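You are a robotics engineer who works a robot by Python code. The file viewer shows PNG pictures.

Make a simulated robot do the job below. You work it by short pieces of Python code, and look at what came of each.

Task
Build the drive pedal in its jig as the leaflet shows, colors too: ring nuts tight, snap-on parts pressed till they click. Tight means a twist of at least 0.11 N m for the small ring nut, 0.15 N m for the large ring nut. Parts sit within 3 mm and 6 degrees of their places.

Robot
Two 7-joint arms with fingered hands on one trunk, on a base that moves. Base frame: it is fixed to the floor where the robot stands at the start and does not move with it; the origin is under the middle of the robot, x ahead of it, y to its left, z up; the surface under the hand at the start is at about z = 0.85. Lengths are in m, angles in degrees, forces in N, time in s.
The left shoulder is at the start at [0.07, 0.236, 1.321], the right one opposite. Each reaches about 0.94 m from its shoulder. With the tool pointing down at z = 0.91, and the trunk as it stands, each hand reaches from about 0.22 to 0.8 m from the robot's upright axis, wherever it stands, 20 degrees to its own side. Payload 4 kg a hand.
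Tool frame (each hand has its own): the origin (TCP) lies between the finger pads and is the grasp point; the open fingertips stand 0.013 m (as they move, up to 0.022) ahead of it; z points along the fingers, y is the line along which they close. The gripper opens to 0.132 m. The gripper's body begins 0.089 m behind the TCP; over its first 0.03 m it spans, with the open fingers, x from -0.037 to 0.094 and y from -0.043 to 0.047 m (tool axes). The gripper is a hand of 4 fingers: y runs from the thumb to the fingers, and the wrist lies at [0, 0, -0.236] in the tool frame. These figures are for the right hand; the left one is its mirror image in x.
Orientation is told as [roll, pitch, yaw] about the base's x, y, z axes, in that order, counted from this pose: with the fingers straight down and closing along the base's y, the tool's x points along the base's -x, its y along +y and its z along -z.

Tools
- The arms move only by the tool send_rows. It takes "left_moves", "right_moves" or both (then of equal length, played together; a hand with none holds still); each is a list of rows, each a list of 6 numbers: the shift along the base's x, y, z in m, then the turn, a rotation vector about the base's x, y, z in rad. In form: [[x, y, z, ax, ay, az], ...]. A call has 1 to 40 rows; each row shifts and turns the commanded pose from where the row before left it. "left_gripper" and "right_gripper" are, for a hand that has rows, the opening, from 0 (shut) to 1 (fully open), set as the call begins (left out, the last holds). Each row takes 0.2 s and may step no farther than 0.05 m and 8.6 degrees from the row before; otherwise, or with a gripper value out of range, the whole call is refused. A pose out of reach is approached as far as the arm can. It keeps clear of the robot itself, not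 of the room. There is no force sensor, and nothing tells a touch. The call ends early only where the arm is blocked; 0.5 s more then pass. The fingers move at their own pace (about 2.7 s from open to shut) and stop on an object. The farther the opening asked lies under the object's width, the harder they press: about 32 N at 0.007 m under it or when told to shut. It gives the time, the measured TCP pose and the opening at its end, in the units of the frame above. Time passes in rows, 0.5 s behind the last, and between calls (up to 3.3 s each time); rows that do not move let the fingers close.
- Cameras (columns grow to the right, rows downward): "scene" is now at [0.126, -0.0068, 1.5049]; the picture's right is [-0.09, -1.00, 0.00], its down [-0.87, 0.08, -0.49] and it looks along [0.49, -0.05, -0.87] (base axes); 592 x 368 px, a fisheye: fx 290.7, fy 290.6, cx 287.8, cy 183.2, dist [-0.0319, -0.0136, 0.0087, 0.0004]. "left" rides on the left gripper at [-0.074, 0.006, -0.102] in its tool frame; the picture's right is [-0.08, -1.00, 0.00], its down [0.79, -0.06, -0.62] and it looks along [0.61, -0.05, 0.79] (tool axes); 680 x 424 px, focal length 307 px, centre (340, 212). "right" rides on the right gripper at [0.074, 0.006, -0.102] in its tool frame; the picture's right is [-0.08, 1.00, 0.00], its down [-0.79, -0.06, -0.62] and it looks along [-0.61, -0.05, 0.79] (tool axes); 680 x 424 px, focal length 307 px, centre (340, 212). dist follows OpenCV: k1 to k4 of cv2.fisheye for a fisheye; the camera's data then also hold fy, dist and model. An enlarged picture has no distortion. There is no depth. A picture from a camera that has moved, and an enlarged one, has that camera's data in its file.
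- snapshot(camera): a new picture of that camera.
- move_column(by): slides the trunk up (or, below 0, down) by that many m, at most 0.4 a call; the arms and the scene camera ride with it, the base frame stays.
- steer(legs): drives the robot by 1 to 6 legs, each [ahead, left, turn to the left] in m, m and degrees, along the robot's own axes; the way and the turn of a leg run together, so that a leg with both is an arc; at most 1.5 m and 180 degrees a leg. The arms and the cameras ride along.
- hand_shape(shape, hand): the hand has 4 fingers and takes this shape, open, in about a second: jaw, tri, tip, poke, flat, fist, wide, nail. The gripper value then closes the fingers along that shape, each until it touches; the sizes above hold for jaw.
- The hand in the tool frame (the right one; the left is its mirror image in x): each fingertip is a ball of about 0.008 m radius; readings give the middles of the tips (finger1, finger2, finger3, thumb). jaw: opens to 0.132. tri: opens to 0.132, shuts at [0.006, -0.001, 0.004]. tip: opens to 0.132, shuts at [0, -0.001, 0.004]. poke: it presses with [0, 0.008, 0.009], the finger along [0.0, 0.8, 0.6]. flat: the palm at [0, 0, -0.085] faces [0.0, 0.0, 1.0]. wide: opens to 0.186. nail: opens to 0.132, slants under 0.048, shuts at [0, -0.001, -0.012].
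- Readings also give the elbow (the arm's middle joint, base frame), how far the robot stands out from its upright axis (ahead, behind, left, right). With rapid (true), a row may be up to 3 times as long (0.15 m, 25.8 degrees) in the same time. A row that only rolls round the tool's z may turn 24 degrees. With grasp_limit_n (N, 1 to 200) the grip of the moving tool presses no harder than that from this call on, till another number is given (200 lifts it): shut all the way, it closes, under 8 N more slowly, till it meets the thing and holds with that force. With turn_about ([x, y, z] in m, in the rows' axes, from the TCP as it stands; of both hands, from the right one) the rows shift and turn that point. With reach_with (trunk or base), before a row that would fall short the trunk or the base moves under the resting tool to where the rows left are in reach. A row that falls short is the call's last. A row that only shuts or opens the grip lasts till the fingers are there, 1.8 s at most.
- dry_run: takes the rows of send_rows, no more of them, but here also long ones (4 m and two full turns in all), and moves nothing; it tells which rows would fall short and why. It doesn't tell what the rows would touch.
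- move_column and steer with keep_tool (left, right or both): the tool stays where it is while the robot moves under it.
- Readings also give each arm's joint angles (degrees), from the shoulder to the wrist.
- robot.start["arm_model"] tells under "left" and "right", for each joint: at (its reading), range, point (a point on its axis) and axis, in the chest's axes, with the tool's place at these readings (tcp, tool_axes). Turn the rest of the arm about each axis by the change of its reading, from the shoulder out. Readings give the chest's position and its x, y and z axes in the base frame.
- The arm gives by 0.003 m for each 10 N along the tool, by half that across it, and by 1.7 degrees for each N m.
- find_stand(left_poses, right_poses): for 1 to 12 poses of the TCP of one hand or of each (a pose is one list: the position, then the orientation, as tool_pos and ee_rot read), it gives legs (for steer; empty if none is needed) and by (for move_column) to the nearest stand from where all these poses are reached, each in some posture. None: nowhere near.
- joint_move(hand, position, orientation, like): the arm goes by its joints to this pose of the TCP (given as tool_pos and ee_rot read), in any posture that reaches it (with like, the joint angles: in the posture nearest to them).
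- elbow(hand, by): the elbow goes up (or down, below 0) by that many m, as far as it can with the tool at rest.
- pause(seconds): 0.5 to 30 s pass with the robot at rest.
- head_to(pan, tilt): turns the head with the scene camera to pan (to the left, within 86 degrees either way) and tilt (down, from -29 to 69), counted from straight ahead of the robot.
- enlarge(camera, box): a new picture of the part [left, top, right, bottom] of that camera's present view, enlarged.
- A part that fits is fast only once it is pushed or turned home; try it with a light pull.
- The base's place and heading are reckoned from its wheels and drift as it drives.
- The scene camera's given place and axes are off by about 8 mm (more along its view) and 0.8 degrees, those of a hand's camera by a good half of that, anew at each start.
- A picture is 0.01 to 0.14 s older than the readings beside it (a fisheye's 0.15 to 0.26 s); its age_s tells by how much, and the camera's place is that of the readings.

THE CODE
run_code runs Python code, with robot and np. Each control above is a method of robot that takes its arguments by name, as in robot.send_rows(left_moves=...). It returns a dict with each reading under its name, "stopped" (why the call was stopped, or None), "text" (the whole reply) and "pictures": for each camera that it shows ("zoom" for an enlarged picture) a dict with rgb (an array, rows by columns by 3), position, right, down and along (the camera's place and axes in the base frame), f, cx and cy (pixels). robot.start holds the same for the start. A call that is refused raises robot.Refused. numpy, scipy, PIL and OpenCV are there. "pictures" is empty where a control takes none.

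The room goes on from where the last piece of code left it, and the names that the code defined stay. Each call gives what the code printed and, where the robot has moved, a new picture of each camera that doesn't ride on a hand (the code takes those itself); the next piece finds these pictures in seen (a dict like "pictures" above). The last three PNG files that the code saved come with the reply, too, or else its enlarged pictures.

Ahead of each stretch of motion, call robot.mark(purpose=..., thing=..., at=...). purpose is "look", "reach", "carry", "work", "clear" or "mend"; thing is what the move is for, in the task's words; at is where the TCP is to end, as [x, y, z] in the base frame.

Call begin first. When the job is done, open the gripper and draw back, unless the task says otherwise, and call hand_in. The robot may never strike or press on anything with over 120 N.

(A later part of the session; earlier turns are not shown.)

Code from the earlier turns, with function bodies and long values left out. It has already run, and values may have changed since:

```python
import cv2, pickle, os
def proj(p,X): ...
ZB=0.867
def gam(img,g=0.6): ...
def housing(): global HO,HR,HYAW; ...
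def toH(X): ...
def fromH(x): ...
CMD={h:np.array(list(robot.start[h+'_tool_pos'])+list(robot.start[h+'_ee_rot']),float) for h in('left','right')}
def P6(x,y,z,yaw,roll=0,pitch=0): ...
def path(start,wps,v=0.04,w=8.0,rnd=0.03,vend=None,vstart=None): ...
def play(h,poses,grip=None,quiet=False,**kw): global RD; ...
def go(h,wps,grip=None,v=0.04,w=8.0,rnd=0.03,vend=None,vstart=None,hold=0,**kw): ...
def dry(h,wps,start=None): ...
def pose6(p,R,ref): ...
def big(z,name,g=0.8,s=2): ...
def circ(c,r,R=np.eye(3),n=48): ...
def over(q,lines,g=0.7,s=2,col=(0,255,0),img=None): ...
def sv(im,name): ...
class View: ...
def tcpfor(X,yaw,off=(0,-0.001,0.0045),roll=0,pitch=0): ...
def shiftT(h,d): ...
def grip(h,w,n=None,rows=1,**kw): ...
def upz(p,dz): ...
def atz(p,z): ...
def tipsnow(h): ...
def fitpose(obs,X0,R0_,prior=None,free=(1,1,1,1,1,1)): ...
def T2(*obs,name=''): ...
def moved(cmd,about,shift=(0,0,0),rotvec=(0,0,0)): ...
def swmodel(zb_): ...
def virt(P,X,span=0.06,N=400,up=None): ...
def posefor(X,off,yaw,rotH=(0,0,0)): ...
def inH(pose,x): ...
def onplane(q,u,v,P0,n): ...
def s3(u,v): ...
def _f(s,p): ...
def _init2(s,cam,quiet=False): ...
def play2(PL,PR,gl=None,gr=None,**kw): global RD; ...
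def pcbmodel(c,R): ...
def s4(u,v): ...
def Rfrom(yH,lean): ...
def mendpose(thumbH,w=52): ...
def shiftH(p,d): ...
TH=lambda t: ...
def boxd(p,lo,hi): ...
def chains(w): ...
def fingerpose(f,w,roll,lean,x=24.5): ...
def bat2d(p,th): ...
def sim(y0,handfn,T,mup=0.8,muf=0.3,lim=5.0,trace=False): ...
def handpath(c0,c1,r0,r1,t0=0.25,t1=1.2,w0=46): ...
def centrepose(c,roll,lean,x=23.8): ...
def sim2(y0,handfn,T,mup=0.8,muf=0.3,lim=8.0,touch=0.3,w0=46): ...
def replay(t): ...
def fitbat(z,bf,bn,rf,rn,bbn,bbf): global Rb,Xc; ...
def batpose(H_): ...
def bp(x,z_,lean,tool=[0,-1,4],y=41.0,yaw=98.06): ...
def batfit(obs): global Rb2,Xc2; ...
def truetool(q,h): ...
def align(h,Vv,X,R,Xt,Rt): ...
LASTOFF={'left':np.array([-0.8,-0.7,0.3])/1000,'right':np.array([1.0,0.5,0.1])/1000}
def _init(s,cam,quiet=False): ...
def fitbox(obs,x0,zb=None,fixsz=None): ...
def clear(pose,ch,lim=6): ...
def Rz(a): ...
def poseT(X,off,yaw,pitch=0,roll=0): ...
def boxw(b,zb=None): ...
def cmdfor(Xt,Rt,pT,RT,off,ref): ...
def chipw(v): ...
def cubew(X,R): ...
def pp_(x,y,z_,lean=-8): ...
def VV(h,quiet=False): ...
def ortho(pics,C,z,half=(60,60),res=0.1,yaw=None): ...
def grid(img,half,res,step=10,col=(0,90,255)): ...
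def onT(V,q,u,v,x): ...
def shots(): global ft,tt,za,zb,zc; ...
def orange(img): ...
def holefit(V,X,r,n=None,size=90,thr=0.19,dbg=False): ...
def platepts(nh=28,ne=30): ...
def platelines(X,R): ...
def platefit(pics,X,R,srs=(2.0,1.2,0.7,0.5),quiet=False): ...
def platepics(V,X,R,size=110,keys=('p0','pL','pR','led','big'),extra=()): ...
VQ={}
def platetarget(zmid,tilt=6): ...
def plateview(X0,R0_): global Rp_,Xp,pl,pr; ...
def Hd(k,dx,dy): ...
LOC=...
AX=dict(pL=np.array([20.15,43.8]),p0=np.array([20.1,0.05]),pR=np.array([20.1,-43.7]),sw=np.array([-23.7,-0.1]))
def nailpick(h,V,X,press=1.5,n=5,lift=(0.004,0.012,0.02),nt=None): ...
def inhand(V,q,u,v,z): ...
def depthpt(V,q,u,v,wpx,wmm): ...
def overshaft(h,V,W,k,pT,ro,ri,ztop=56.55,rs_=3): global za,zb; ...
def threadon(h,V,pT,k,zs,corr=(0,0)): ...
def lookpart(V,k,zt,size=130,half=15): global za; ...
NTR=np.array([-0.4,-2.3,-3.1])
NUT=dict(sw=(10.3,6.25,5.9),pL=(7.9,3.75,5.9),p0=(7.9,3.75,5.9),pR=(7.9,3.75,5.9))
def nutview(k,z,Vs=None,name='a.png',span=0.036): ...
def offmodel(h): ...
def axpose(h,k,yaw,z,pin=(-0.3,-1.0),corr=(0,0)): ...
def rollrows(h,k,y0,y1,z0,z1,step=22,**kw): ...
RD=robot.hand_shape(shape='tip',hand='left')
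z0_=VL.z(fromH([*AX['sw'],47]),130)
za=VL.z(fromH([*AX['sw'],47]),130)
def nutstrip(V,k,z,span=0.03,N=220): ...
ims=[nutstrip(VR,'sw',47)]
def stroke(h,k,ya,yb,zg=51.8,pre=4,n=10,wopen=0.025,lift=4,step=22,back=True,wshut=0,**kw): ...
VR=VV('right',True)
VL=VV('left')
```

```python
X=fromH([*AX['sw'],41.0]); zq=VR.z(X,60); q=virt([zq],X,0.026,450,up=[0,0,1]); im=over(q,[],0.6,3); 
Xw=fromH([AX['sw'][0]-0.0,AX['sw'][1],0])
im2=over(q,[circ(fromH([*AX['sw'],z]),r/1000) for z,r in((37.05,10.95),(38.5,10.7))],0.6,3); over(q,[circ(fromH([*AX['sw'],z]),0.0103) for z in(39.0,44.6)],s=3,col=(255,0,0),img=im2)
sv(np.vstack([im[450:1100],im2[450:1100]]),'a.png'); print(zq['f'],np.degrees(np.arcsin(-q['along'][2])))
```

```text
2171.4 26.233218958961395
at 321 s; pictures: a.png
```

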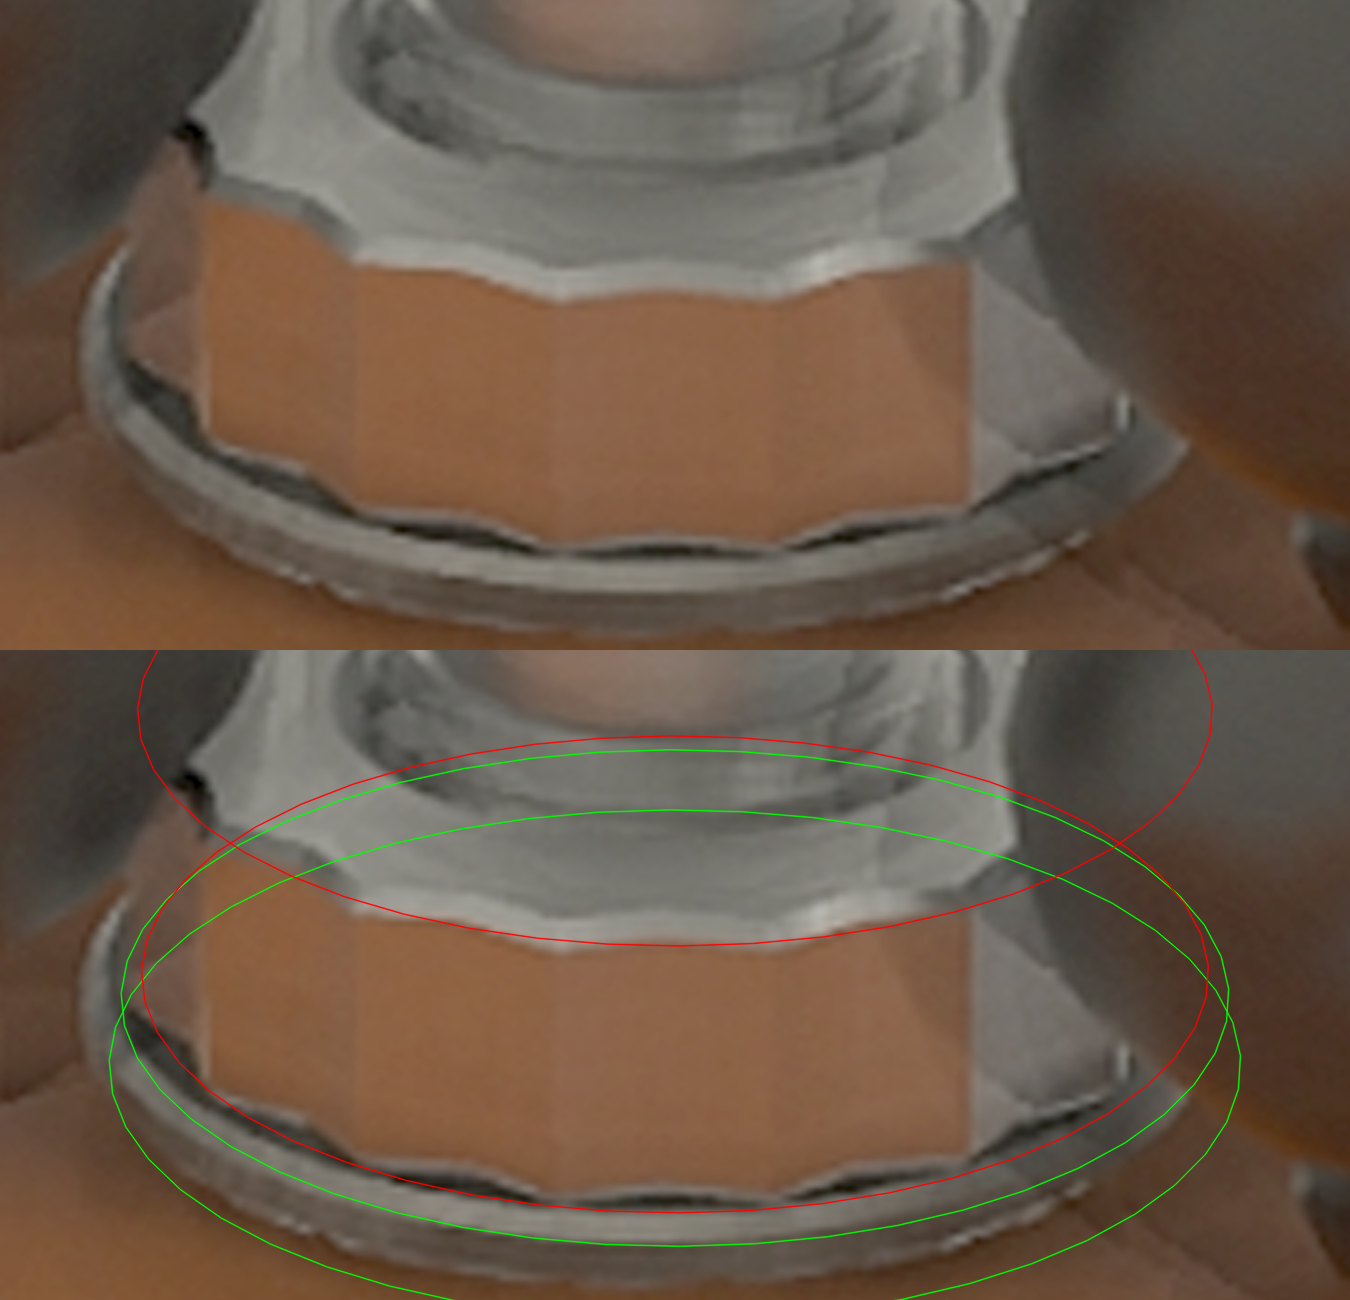

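```python
def nutangle(V,k,z=42.0,N=16):
    """unrolled picture of the nut's side, columns = angle in the housing frame"""
    ro=NUT[k][0]; X=fromH([*AX[k],z]); zq=V.z(X,60); d=toH(zq['position'])[:2]-AX[k]; a0=np.degrees(np.arctan2(d[1],d[0]))
    A=np.radians(a0+np.arange(-50,50.01,0.125)); Z=np.arange(46.5,37.5,-0.04); AA,ZZ=np.meshgrid(A,Z)
    P=np.stack([AX[k][0]+(ro-0.1)*np.cos(AA),AX[k][1]+(ro-0.1)*np.sin(AA),ZZ],-1).reshape(-1,3)
    uv=proj(zq,HO+P@HR.T/1000).reshape(*AA.shape,2).astype(np.float32)
    im=gam(cv2.remap(np.ascontiguousarray(zq['rgb']),uv[...,0]-0.5,uv[...,1]-0.5,cv2.INTER_CUBIC),0.7)
    for a_ in range(int(np.ceil((a0-50)/10))*10,int(a0+50),10):
        c_=int(round((a_-a0+50)*8)); cv2.line(im,(c_,0),(c_,10),(0,255,0),1); cv2.putText(im,'%d'%a_,(c_-12,22),0,0.4,(0,255,0),1)
    return im
u0=nutangle(VR,'sw')
y0=CMD['left'][5]
ps=[axpose('left','sw',y0,53)]+rollrows('left','sw',y0,15,54,53,step=24)+[axpose('left','sw',15,47)]
play('left',ps,grip=0.025,rapid=True)
play('left',[axpose('left','sw',15,z) for z in(44,42.8,42.8)],grip=0,grasp_limit_n=30); print(RD['left_fingertips'],RD['left_joint angles'])
VL=VV('left'); print('TCP',toH(VL.p),'axis in tool',VL.toT(fromH([*AX['sw'],45]))); zg0=VL.z(VL.fromT([0,0,4]),130)
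VR=VV('right',True); u1=nutangle(VR,'sw')
sv(np.vstack([u0,u1]),'a.png'); big(zg0,'b.png',0.6)
```

```text
left t=322.8 [ 0.3984 -0.0377  0.9208] [-0.1 -0.3 15. ] off mm [-3.5  0.7  3.6] deg [-0.1 -0.3  0. ] w 0.025 stop None
left t=323.9 [ 0.4003 -0.0413  0.9226] [-0.8 -0.5 15. ] off mm [-1.6 -2.9  9.6] deg [-0.8 -0.5  0. ] w 0.0199 stop None
[[-0.0234, 0.1002, -0.0104], [-0.0001, 0.02, 0.0054], [0.0227, 0.0989, -0.0076], [-0.0007, -0.0175, 0.003]] [95.8, -6.5, -112.7, 98.3, -65.6, 1.6, -60.8]
view left n=148 med 0.06 | true-cmd mm [-2.08 -3.72  8.54] deg [-0.7  -0.22  0.05]
TCP [-24.4956  -2.2848  51.3399] axis in tool [-1.0314  2.1492  6.318 ]
at 324 s; pictures: scene, a.png, b.png
```

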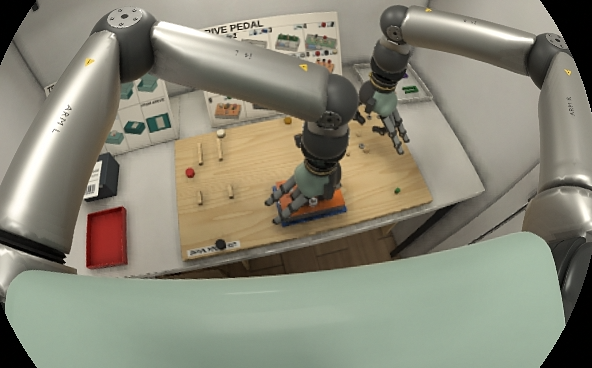

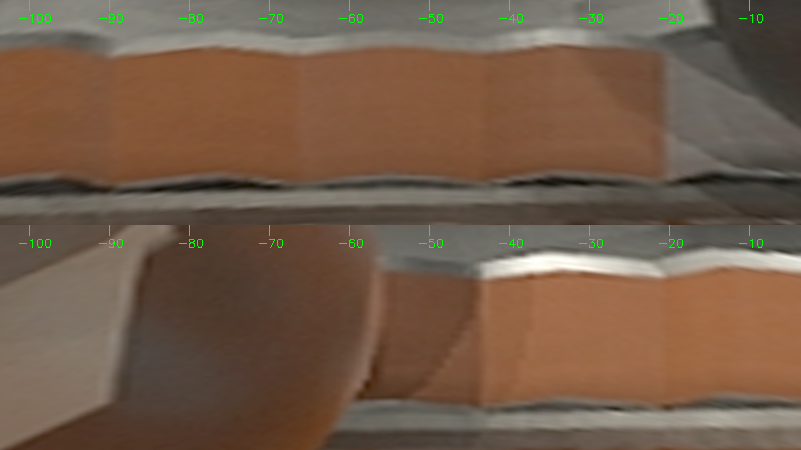

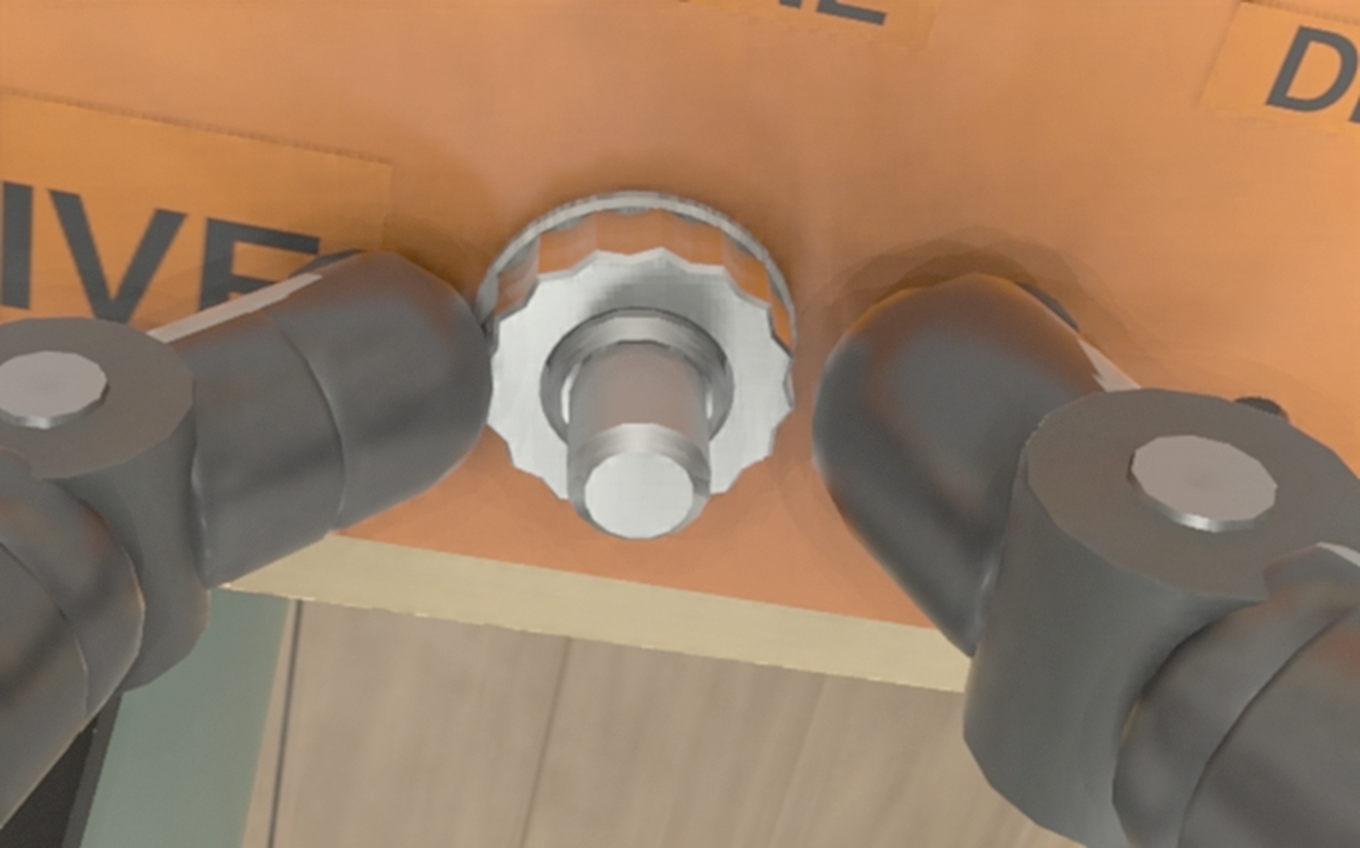

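```python
play('left',[axpose('left','sw',15,z) for z in(48,50.5,50.5,49.5)]); print(RD['left_fingertips'],RD['left_joint angles'])
VL=VV('left'); print('TCP',toH(VL.p),'axis in tool',VL.toT(fromH([*AX['sw'],45]))); zg0=VL.z(VL.fromT([0,0,4]),130)
VR=VV('right',True); u1=nutangle(VR,'sw')
sv(np.vstack([u0,u1]),'a.png'); big(zg0,'b.png',0.6)
```

```text
left t=325.2 [ 0.4006 -0.0374  0.9236] [-0.1 -0.4 15.1] off mm [-1.3  1.   3.9] deg [-0.1 -0.4  0.1] w 0.0142 stop None
[[-0.0227, 0.0936, -0.0045], [0.0001, 0.0122, 0.0019], [0.0234, 0.0949, -0.0058], [0.0, -0.0095, 0.0008]] [96.1, -6.6, -112.5, 98.5, -66.3, 2.1, -60.5]
view left n=126 med 0.06 | true-cmd mm [-1.91 -1.07  4.24] deg [-0.11 -0.3   0.14]
TCP [-23.9511   0.3229  53.7357] axis in tool [-0.1514 -0.4331  8.7375]
at 325 s; pictures: scene, a.png, b.png
```

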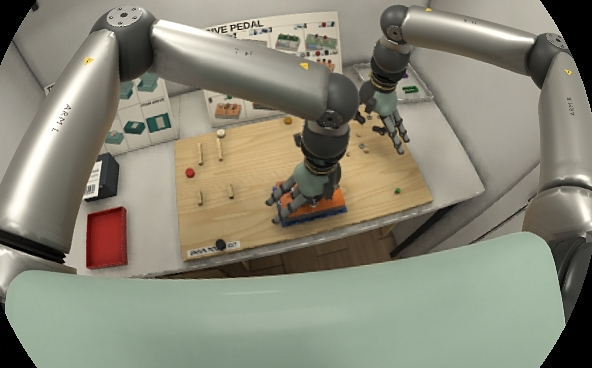

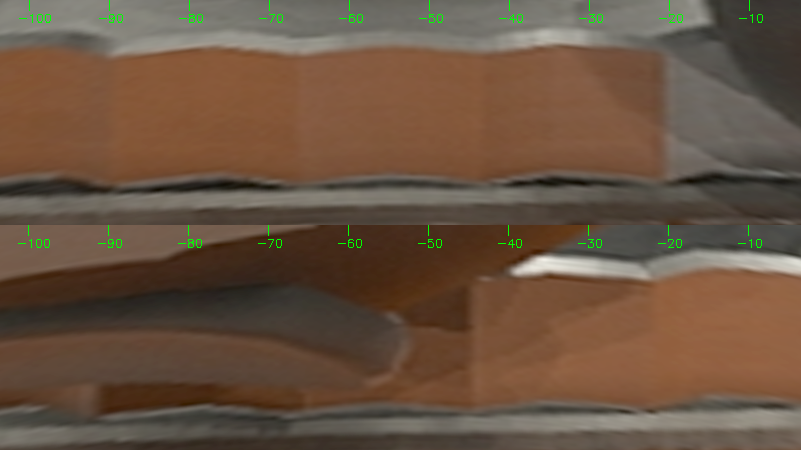

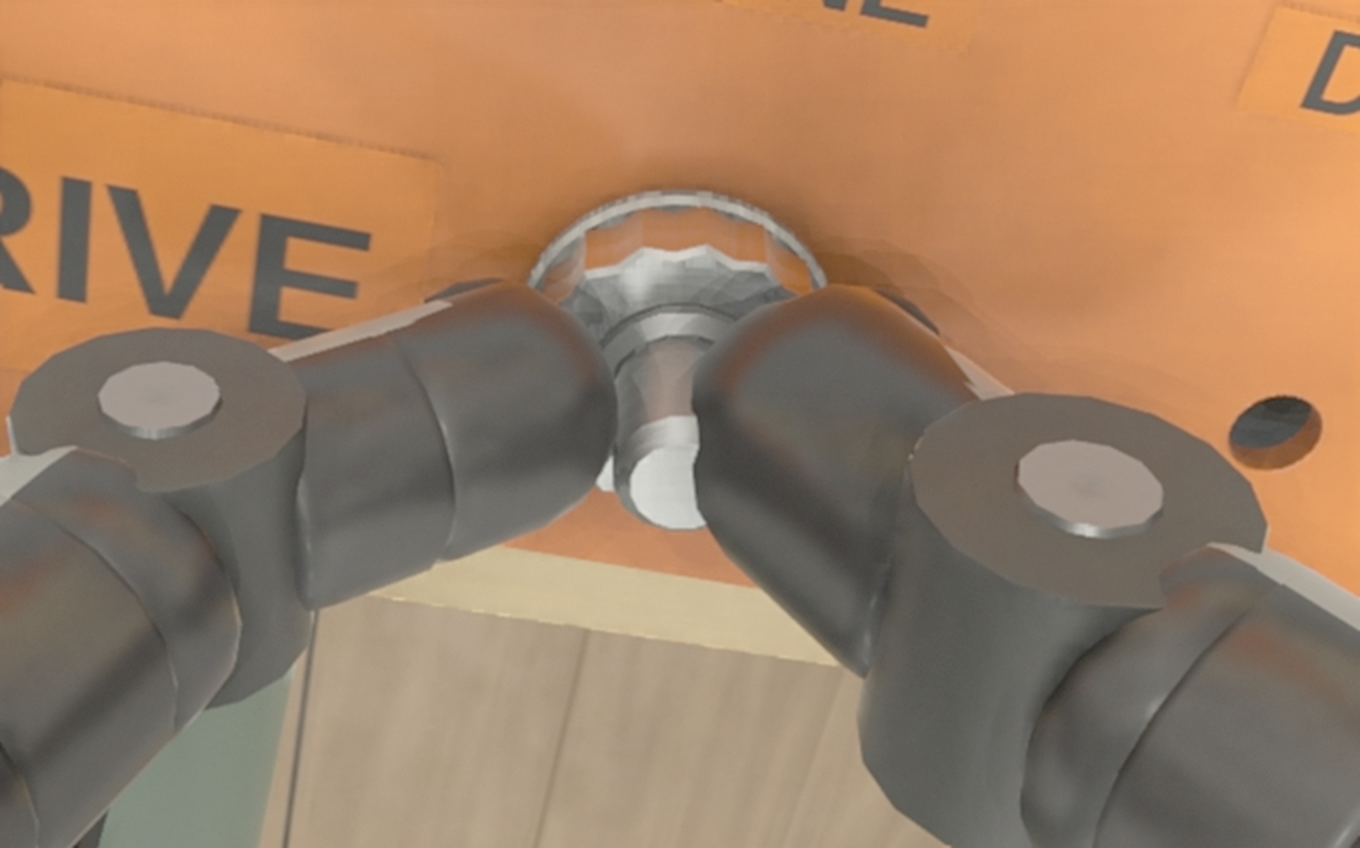

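```python
def nutortho(V,k,half=13):
    zq=V.z(LOC[k]+[0,0,0.003],90); o=ortho([zq],LOC[k],ZB,(half,half),0.05); o2=ortho([zq],LOC[k],ZB+0.006,(half,half),0.05)
    sv(np.hstack([grid(gam(o,0.7),(half,half),0.05,5),grid(gam(o2,0.7),(half,half),0.05,5)]),'b.png'); print('camera from part',toH(zq['position'])-toH(LOC[k]),'part in tool',V.toT(LOC[k])); return zq
l0=CMD['left'].copy(); parkL=P6(*fromH([10,165,95]),100)
robot.mark(purpose='clear',thing='large ring nut',at=[float(x) for x in parkL[:3]])
play('left',[axpose('left','sw',15,54),axpose('left','sw',15,62)],grip=0.025,grasp_limit_n=200,quiet=True)
LASTOFF['right']=np.array([-0.0002,-0.0005,0.0])
tr=posefor(upz(LOC['n1'],0.017)-LASTOFF['right'],NTR,183)
robot.mark(purpose='reach',thing='small ring nut',at=[float(tr[0]),float(tr[1]),ZB+0.0005])
PL=path(CMD['left'],[axpose('left','sw',20,82),parkL],v=0.03,rnd=0.012,vend=0.008); PR=path(CMD['right'],[tr],v=0.012,vend=0.005); print(len(PL),len(PR))
dry('right',[tr])
play2(PL,PR,gr=0.019)
VR=VV('right'); zq=nutortho(VR,'n1'); big(VR.z(VR.fromT([0,0,5]),200),'a.png',0.6)
LASTOFF['left']=np.array([-0.001,-0.0015,-0.0003]); VL=VV('left'); big(VL.z(fromH([0,0,40]),100),'c.png',0.7)
```

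```text
12 7
every row is in reach
right fingertips at the last pose, as now bent (base frame): [[0.6, -0.305, 0.894], [0.573, -0.225, 0.895], [0.554, -0.309, 0.896], [0.571, -0.185, 0.896]]
left t=328.9 [0.4068 0.1304 0.965 ] [ 0.   0.1 99.8] off mm [-3.7  2.  -0.2] deg [ 0.   0.1 -0.2] w 0.0249 stop None
right t=328.9 [ 0.5702 -0.206   0.8843] [  -0.4   -0.3 -177.1] off mm [-1.8  0.3  0.2] deg [-0.4 -0.3 -0.1] w 0.0198 stop None
view right n=482 med 0.07 | true-cmd mm [-1.62 -0.66  0.38] deg [-0.29 -0.3  -0.2 ]
camera from part [ 70.3039 -19.3008 114.5747] part in tool [ 1.0956 -2.3224 14.2821]
view left n=476 med 0.12 | true-cmd mm [-2.02 -1.32  0.22] deg [-0.08  0.22 -0.19]
at 329 s; pictures: scene, b.png, a.png, c.png
```

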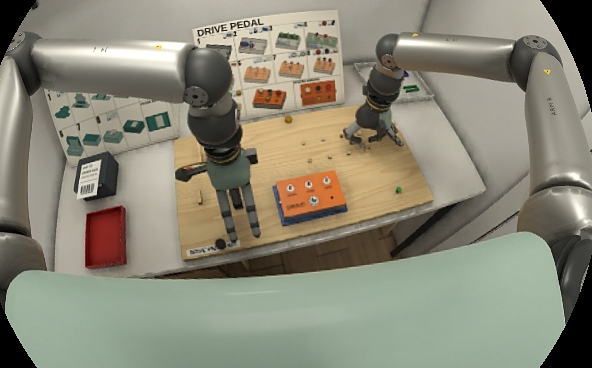

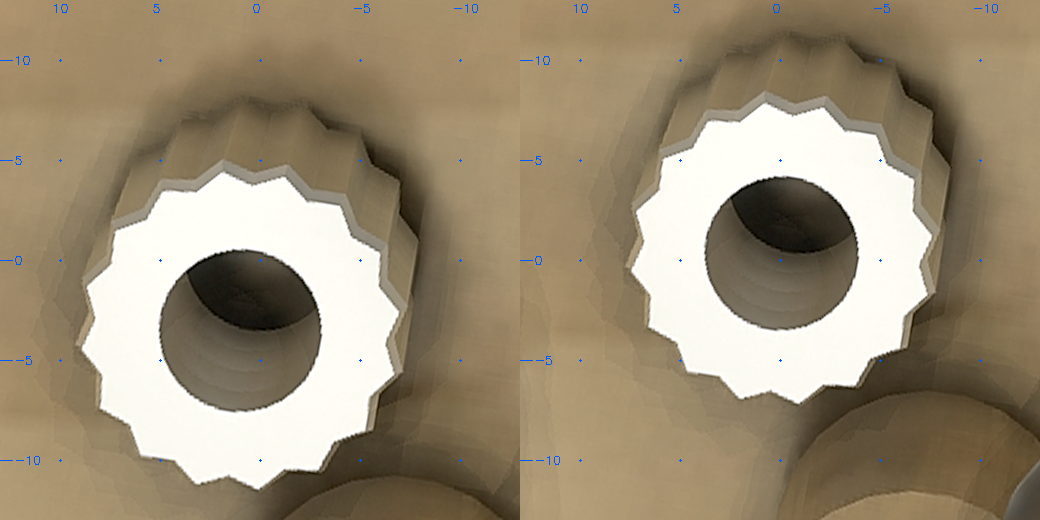

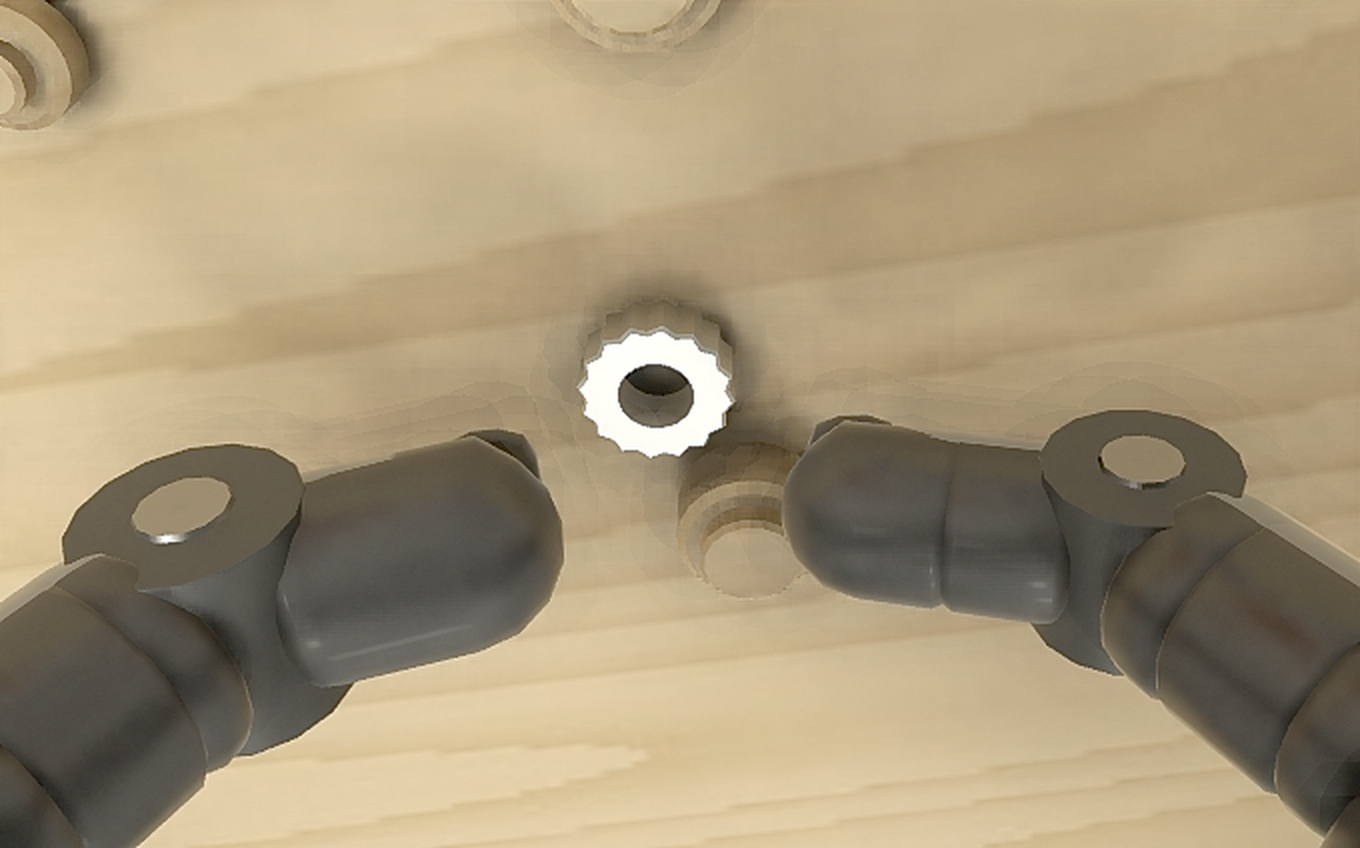

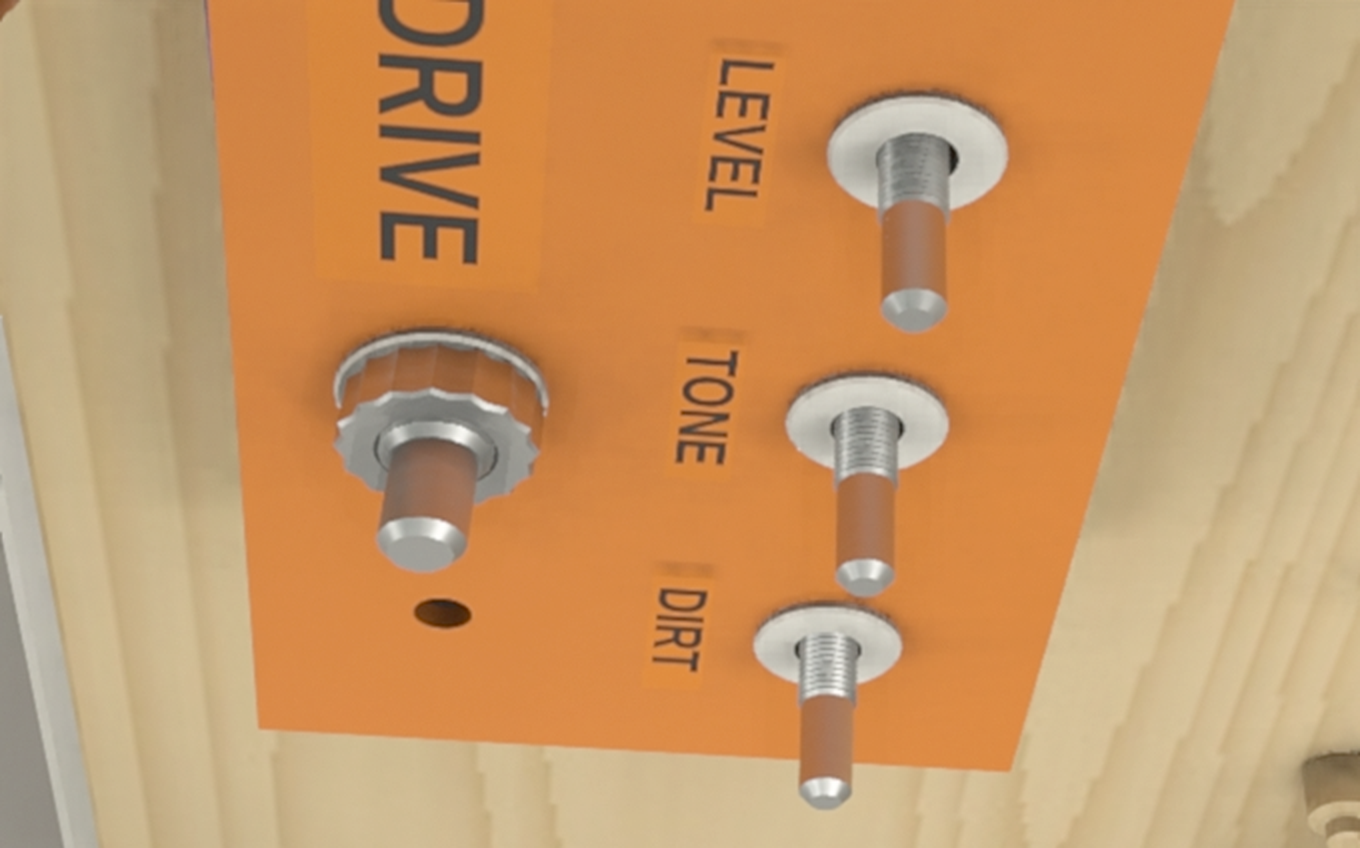

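```python
def nutpick(h,V,X,nt,k):
    d=np.array(X)-V.fromT(nt); c0=CMD[h].copy(); tg=c0.copy(); tg[:3]+=d
    m=tg.copy(); m[2]=tg[2]+0.55*(c0[2]-tg[2]); m2=tg.copy(); m2[2]=tg[2]+0.18*(c0[2]-tg[2])
    play(h,[m,m2,tg] if abs(d[2])>0.008 else [m,tg]); grip(h,0,5)
    robot.mark(purpose='carry',thing='small ring nut',at=[float(x) for x in fromH([*AX[k],46])])
    play(h,[upz(tg,z) for z in(0.005,0.013,0.021)]); print(RD[h+'_fingertips'])
nutpick('right',VR,LOC['n1']+HR@np.array([0.35,-0.05,0])/1000,[-0.2,-1.8,0.3],'pR')
VR=VV('right'); za=VR.z(VR.fromT([0,-1,-3]),100); big(za,'a.png',0.6)
```

```text
right t=329.8 [ 0.5721 -0.2062  0.8697] [  -0.4   -0.3 -177.1] off mm [-1.4 -0.6 -0.4] deg [-0.4 -0.3 -0.1] w 0.0198 stop None
right t=331.1 [ 0.5724 -0.2065  0.8702] [  -0.3   -0.2 -177.1] off mm [-1.1 -0.9  0.1] deg [-0.3 -0.2 -0.1] w 0.0092 stop None
  tips [0.0003, 0.0119, -0.0113] [0.0002, -0.0159, -0.0118]
right t=332.2 [ 0.5734 -0.2048  0.8918] [  -0.4   -0.2 -177.1] off mm [-0.1  0.8  0.7] deg [-0.4 -0.2 -0.1] w 0.0088 stop None
[[0.0234, 0.0862, -0.0001], [0.0003, 0.0119, -0.0113], [-0.0231, 0.086, -0.0004], [0.0002, -0.0159, -0.0118]]
view right n=424 med 0.07 | true-cmd mm [-0.55 -0.94  0.69] deg [-0.25 -0.22 -0.2 ]
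at 332 s; pictures: scene, a.png
```

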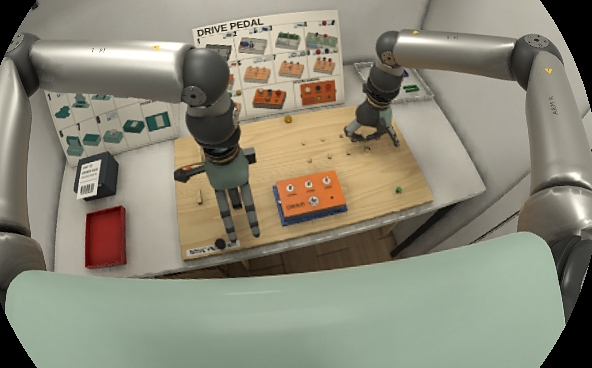

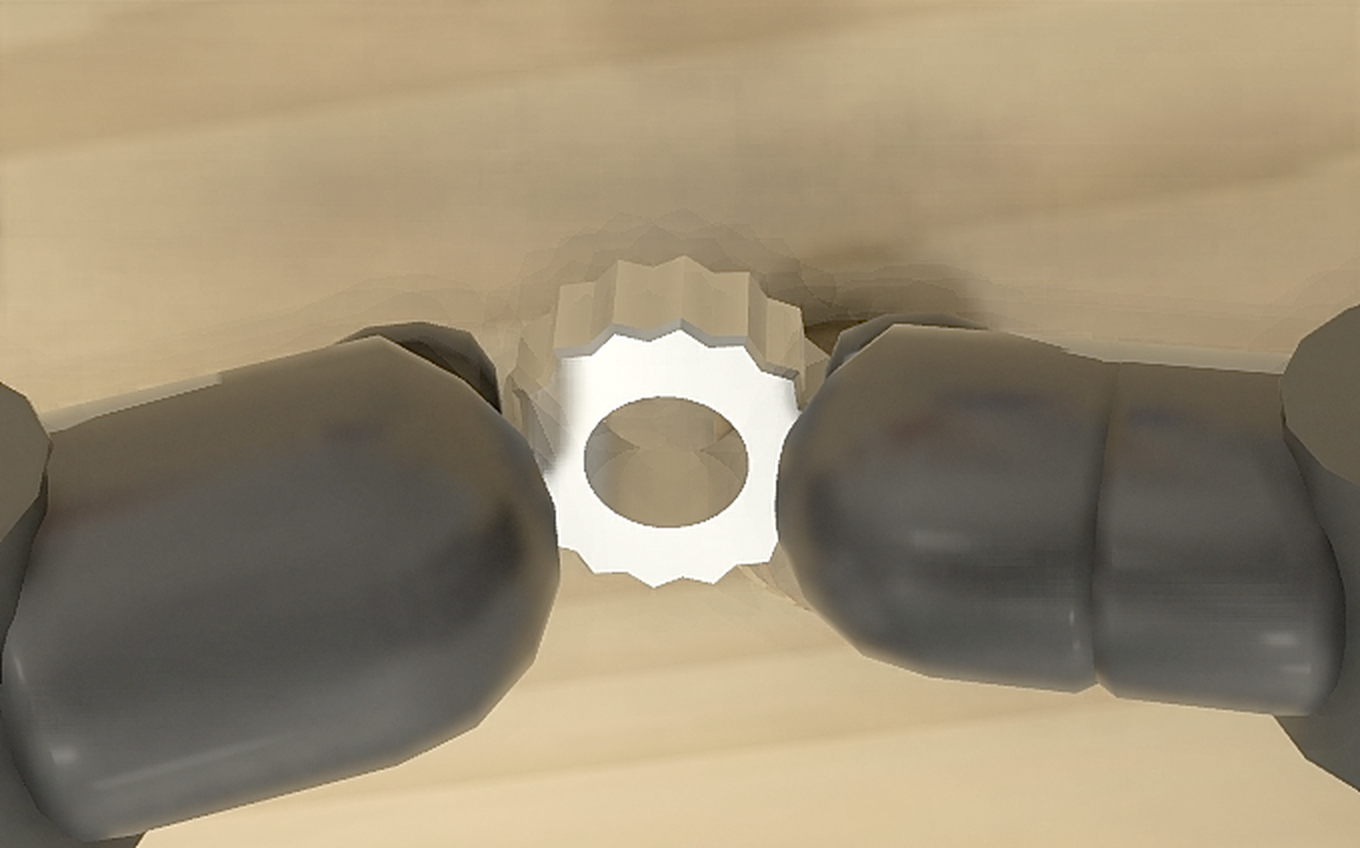

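```python
pN=inhand(VR,za,666.5,462.5,-5.4); print(pN,depthpt(VR,za,666.5,462.5,164,7.6))
off=np.array([0.0003,-0.0007,0.0003]); LASTOFF['right']=off.copy()
tg=posefor(fromH([*AX['pR'],65.5])-off,pN,140)
c0=CMD['right'].copy(); w1=c0+(tg-c0)*0.2; w1[2]=ZB+0.07; w2=c0+(tg-c0)*0.95; w2[2]=ZB+0.073; w2[5]=tg[5]+2
go('right',[w1,w2,tg],v=0.03,rnd=0.025,vend=0.005,hold=1)
VR=VV('right'); VL=VV('left')
qb=overshaft('right',VR,VL,'pR',pN,7.75,3.8)
```

```text
[-0.4169 -1.5295 -5.4   ] [-0.4172 -1.5296 -5.3995]
right t=334.6 [ 0.4478 -0.0784  0.9303] [  0.2  -0.1 140.1] off mm [-1.  -0.8  0.3] deg [ 0.2 -0.1  0.1] w 0.0087 stop None
view right n=272 med 0.07 | true-cmd mm [ 0.48 -0.19  0.48] deg [ 0.24 -0.06  0.25]
view left n=404 med 0.10 | true-cmd mm [-1.72 -1.29  0.34] deg [-0.04  0.15 -0.28]
part H [ 20.37 -43.2   65.67] axis [ 20.1 -43.7]
at 335 s; pictures: scene, a.png, b.png
```

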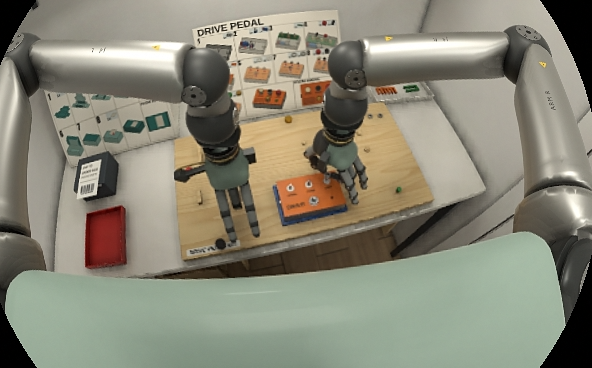

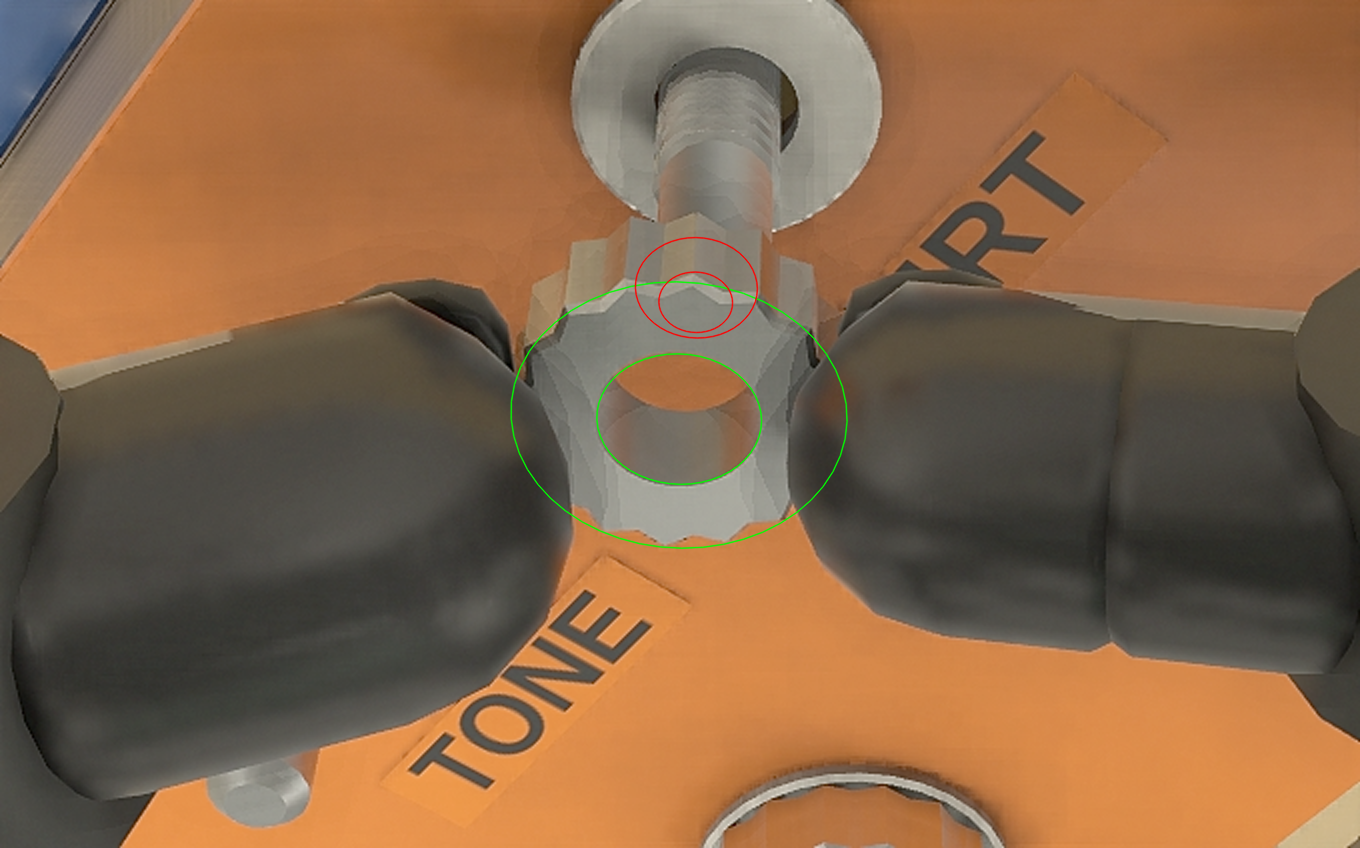

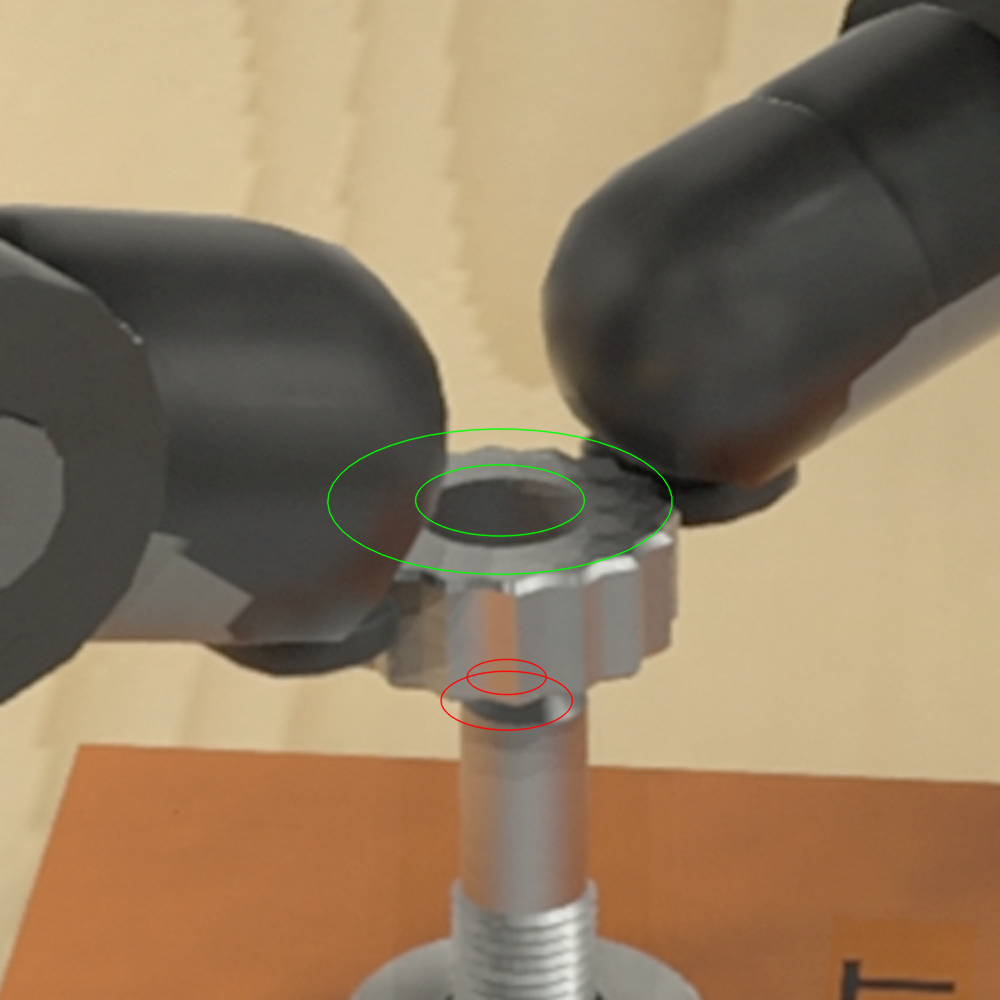

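```python
Xn=T2((za,679,425),(qb,507,511),name='nut top'); pN=VR.toT(Xn); print(pN)
VS=View('scene')
def shaftpics(Vs,ks=('pL','p0','pR','sw')):
    global VQ
    VQ={}; rows=[]
    for j,V in enumerate(Vs):
        row=[]
        for k in ks:
            z,r=(55.8,4.4) if k=='sw' else (56.55,3); X=fromH([*AX[k],z]); q=virt([V.z(X,72 if V.cam!='scene' else 90)],X,0.02,160,up=[0,0,1]); VQ[j,k]=q
            row.append(over(q,[circ(X,(r-1.2)/1000),circ(X-[0,0,0.0012],r/1000),circ(X-[0,0,0.009],r/1000)],0.8,2))
        rows.append(np.hstack(row))
    sv(np.vstack(rows),'a.png')
shaftpics([VL,VR,VS])
```

```text
nut top H [ 20.04 -42.76  65.34] W [ 0.4496 -0.0759  0.9355] err 0.03
[-0.9628 -1.588  -5.0626]
view scene n=1021 med 0.09
at 335 s; pictures: a.png
```

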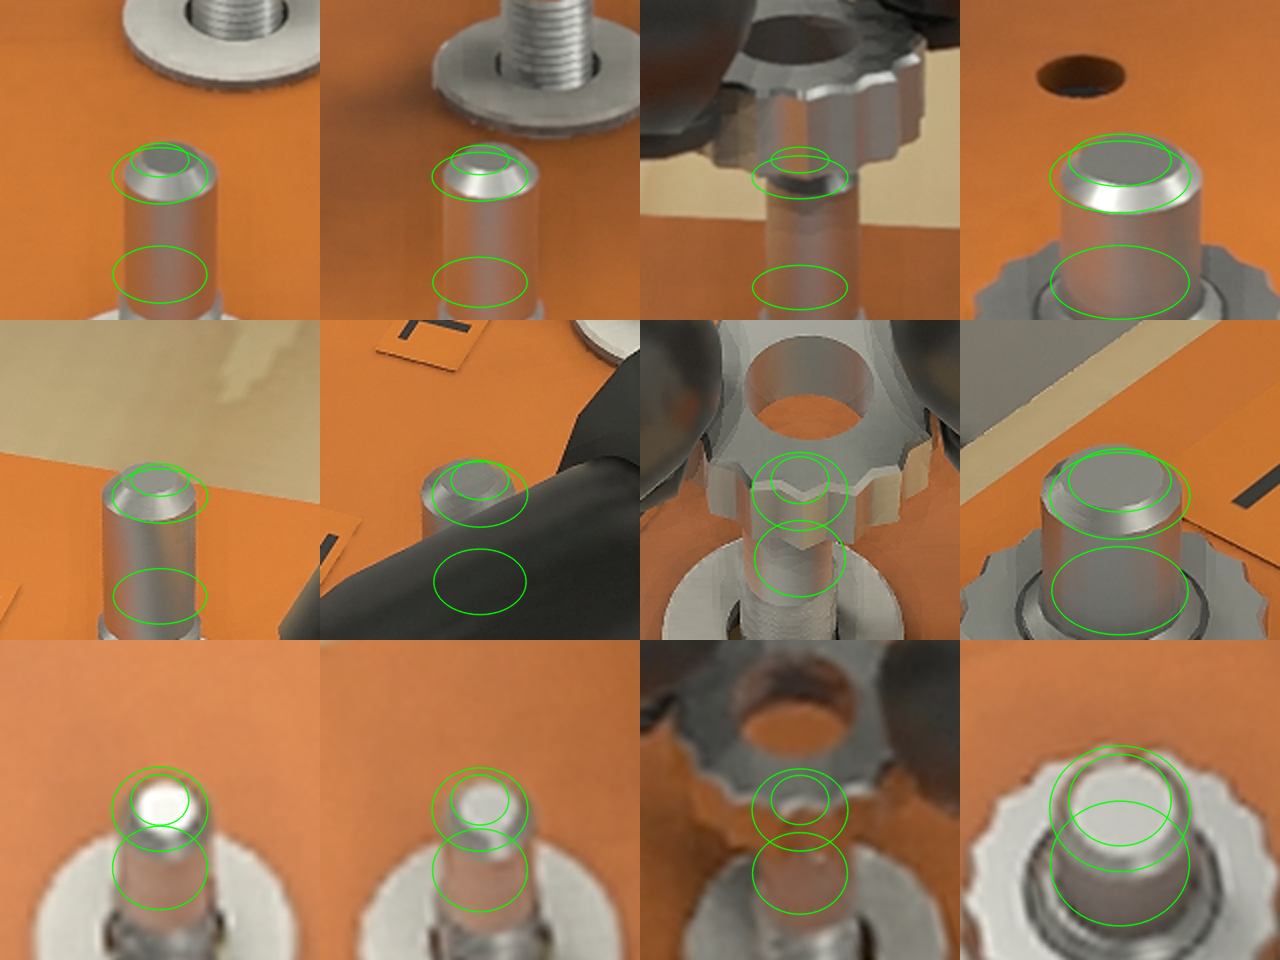

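```python
for k in AX: AX[k]=AX[k]+[-0.68,-0.17]
AX['pR'][0]-=0.07
threadon('right',VR,pN,'pR',[63.8,61.5,58,54.5,51.5],corr=(0.3,-0.1))
VR=VV('right'); qb=overshaft('right',VR,VL,'pR',pN,7.75,3.8)
```

```text
right t=336.0 [ 0.449  -0.0793  0.9173] [  0.2   0.  140.3] off mm [ 0.4 -0.5  1.2] deg [0.2 0.  0.3] w 0.0087 stop None
view right n=223 med 0.07 | true-cmd mm [ 0.61 -0.2   0.74] deg [ 0.23 -0.07  0.37]
part H [ 19.77 -44.01  51.76] axis [ 19.35 -43.87]
at 336 s; pictures: scene, a.png, b.png
```

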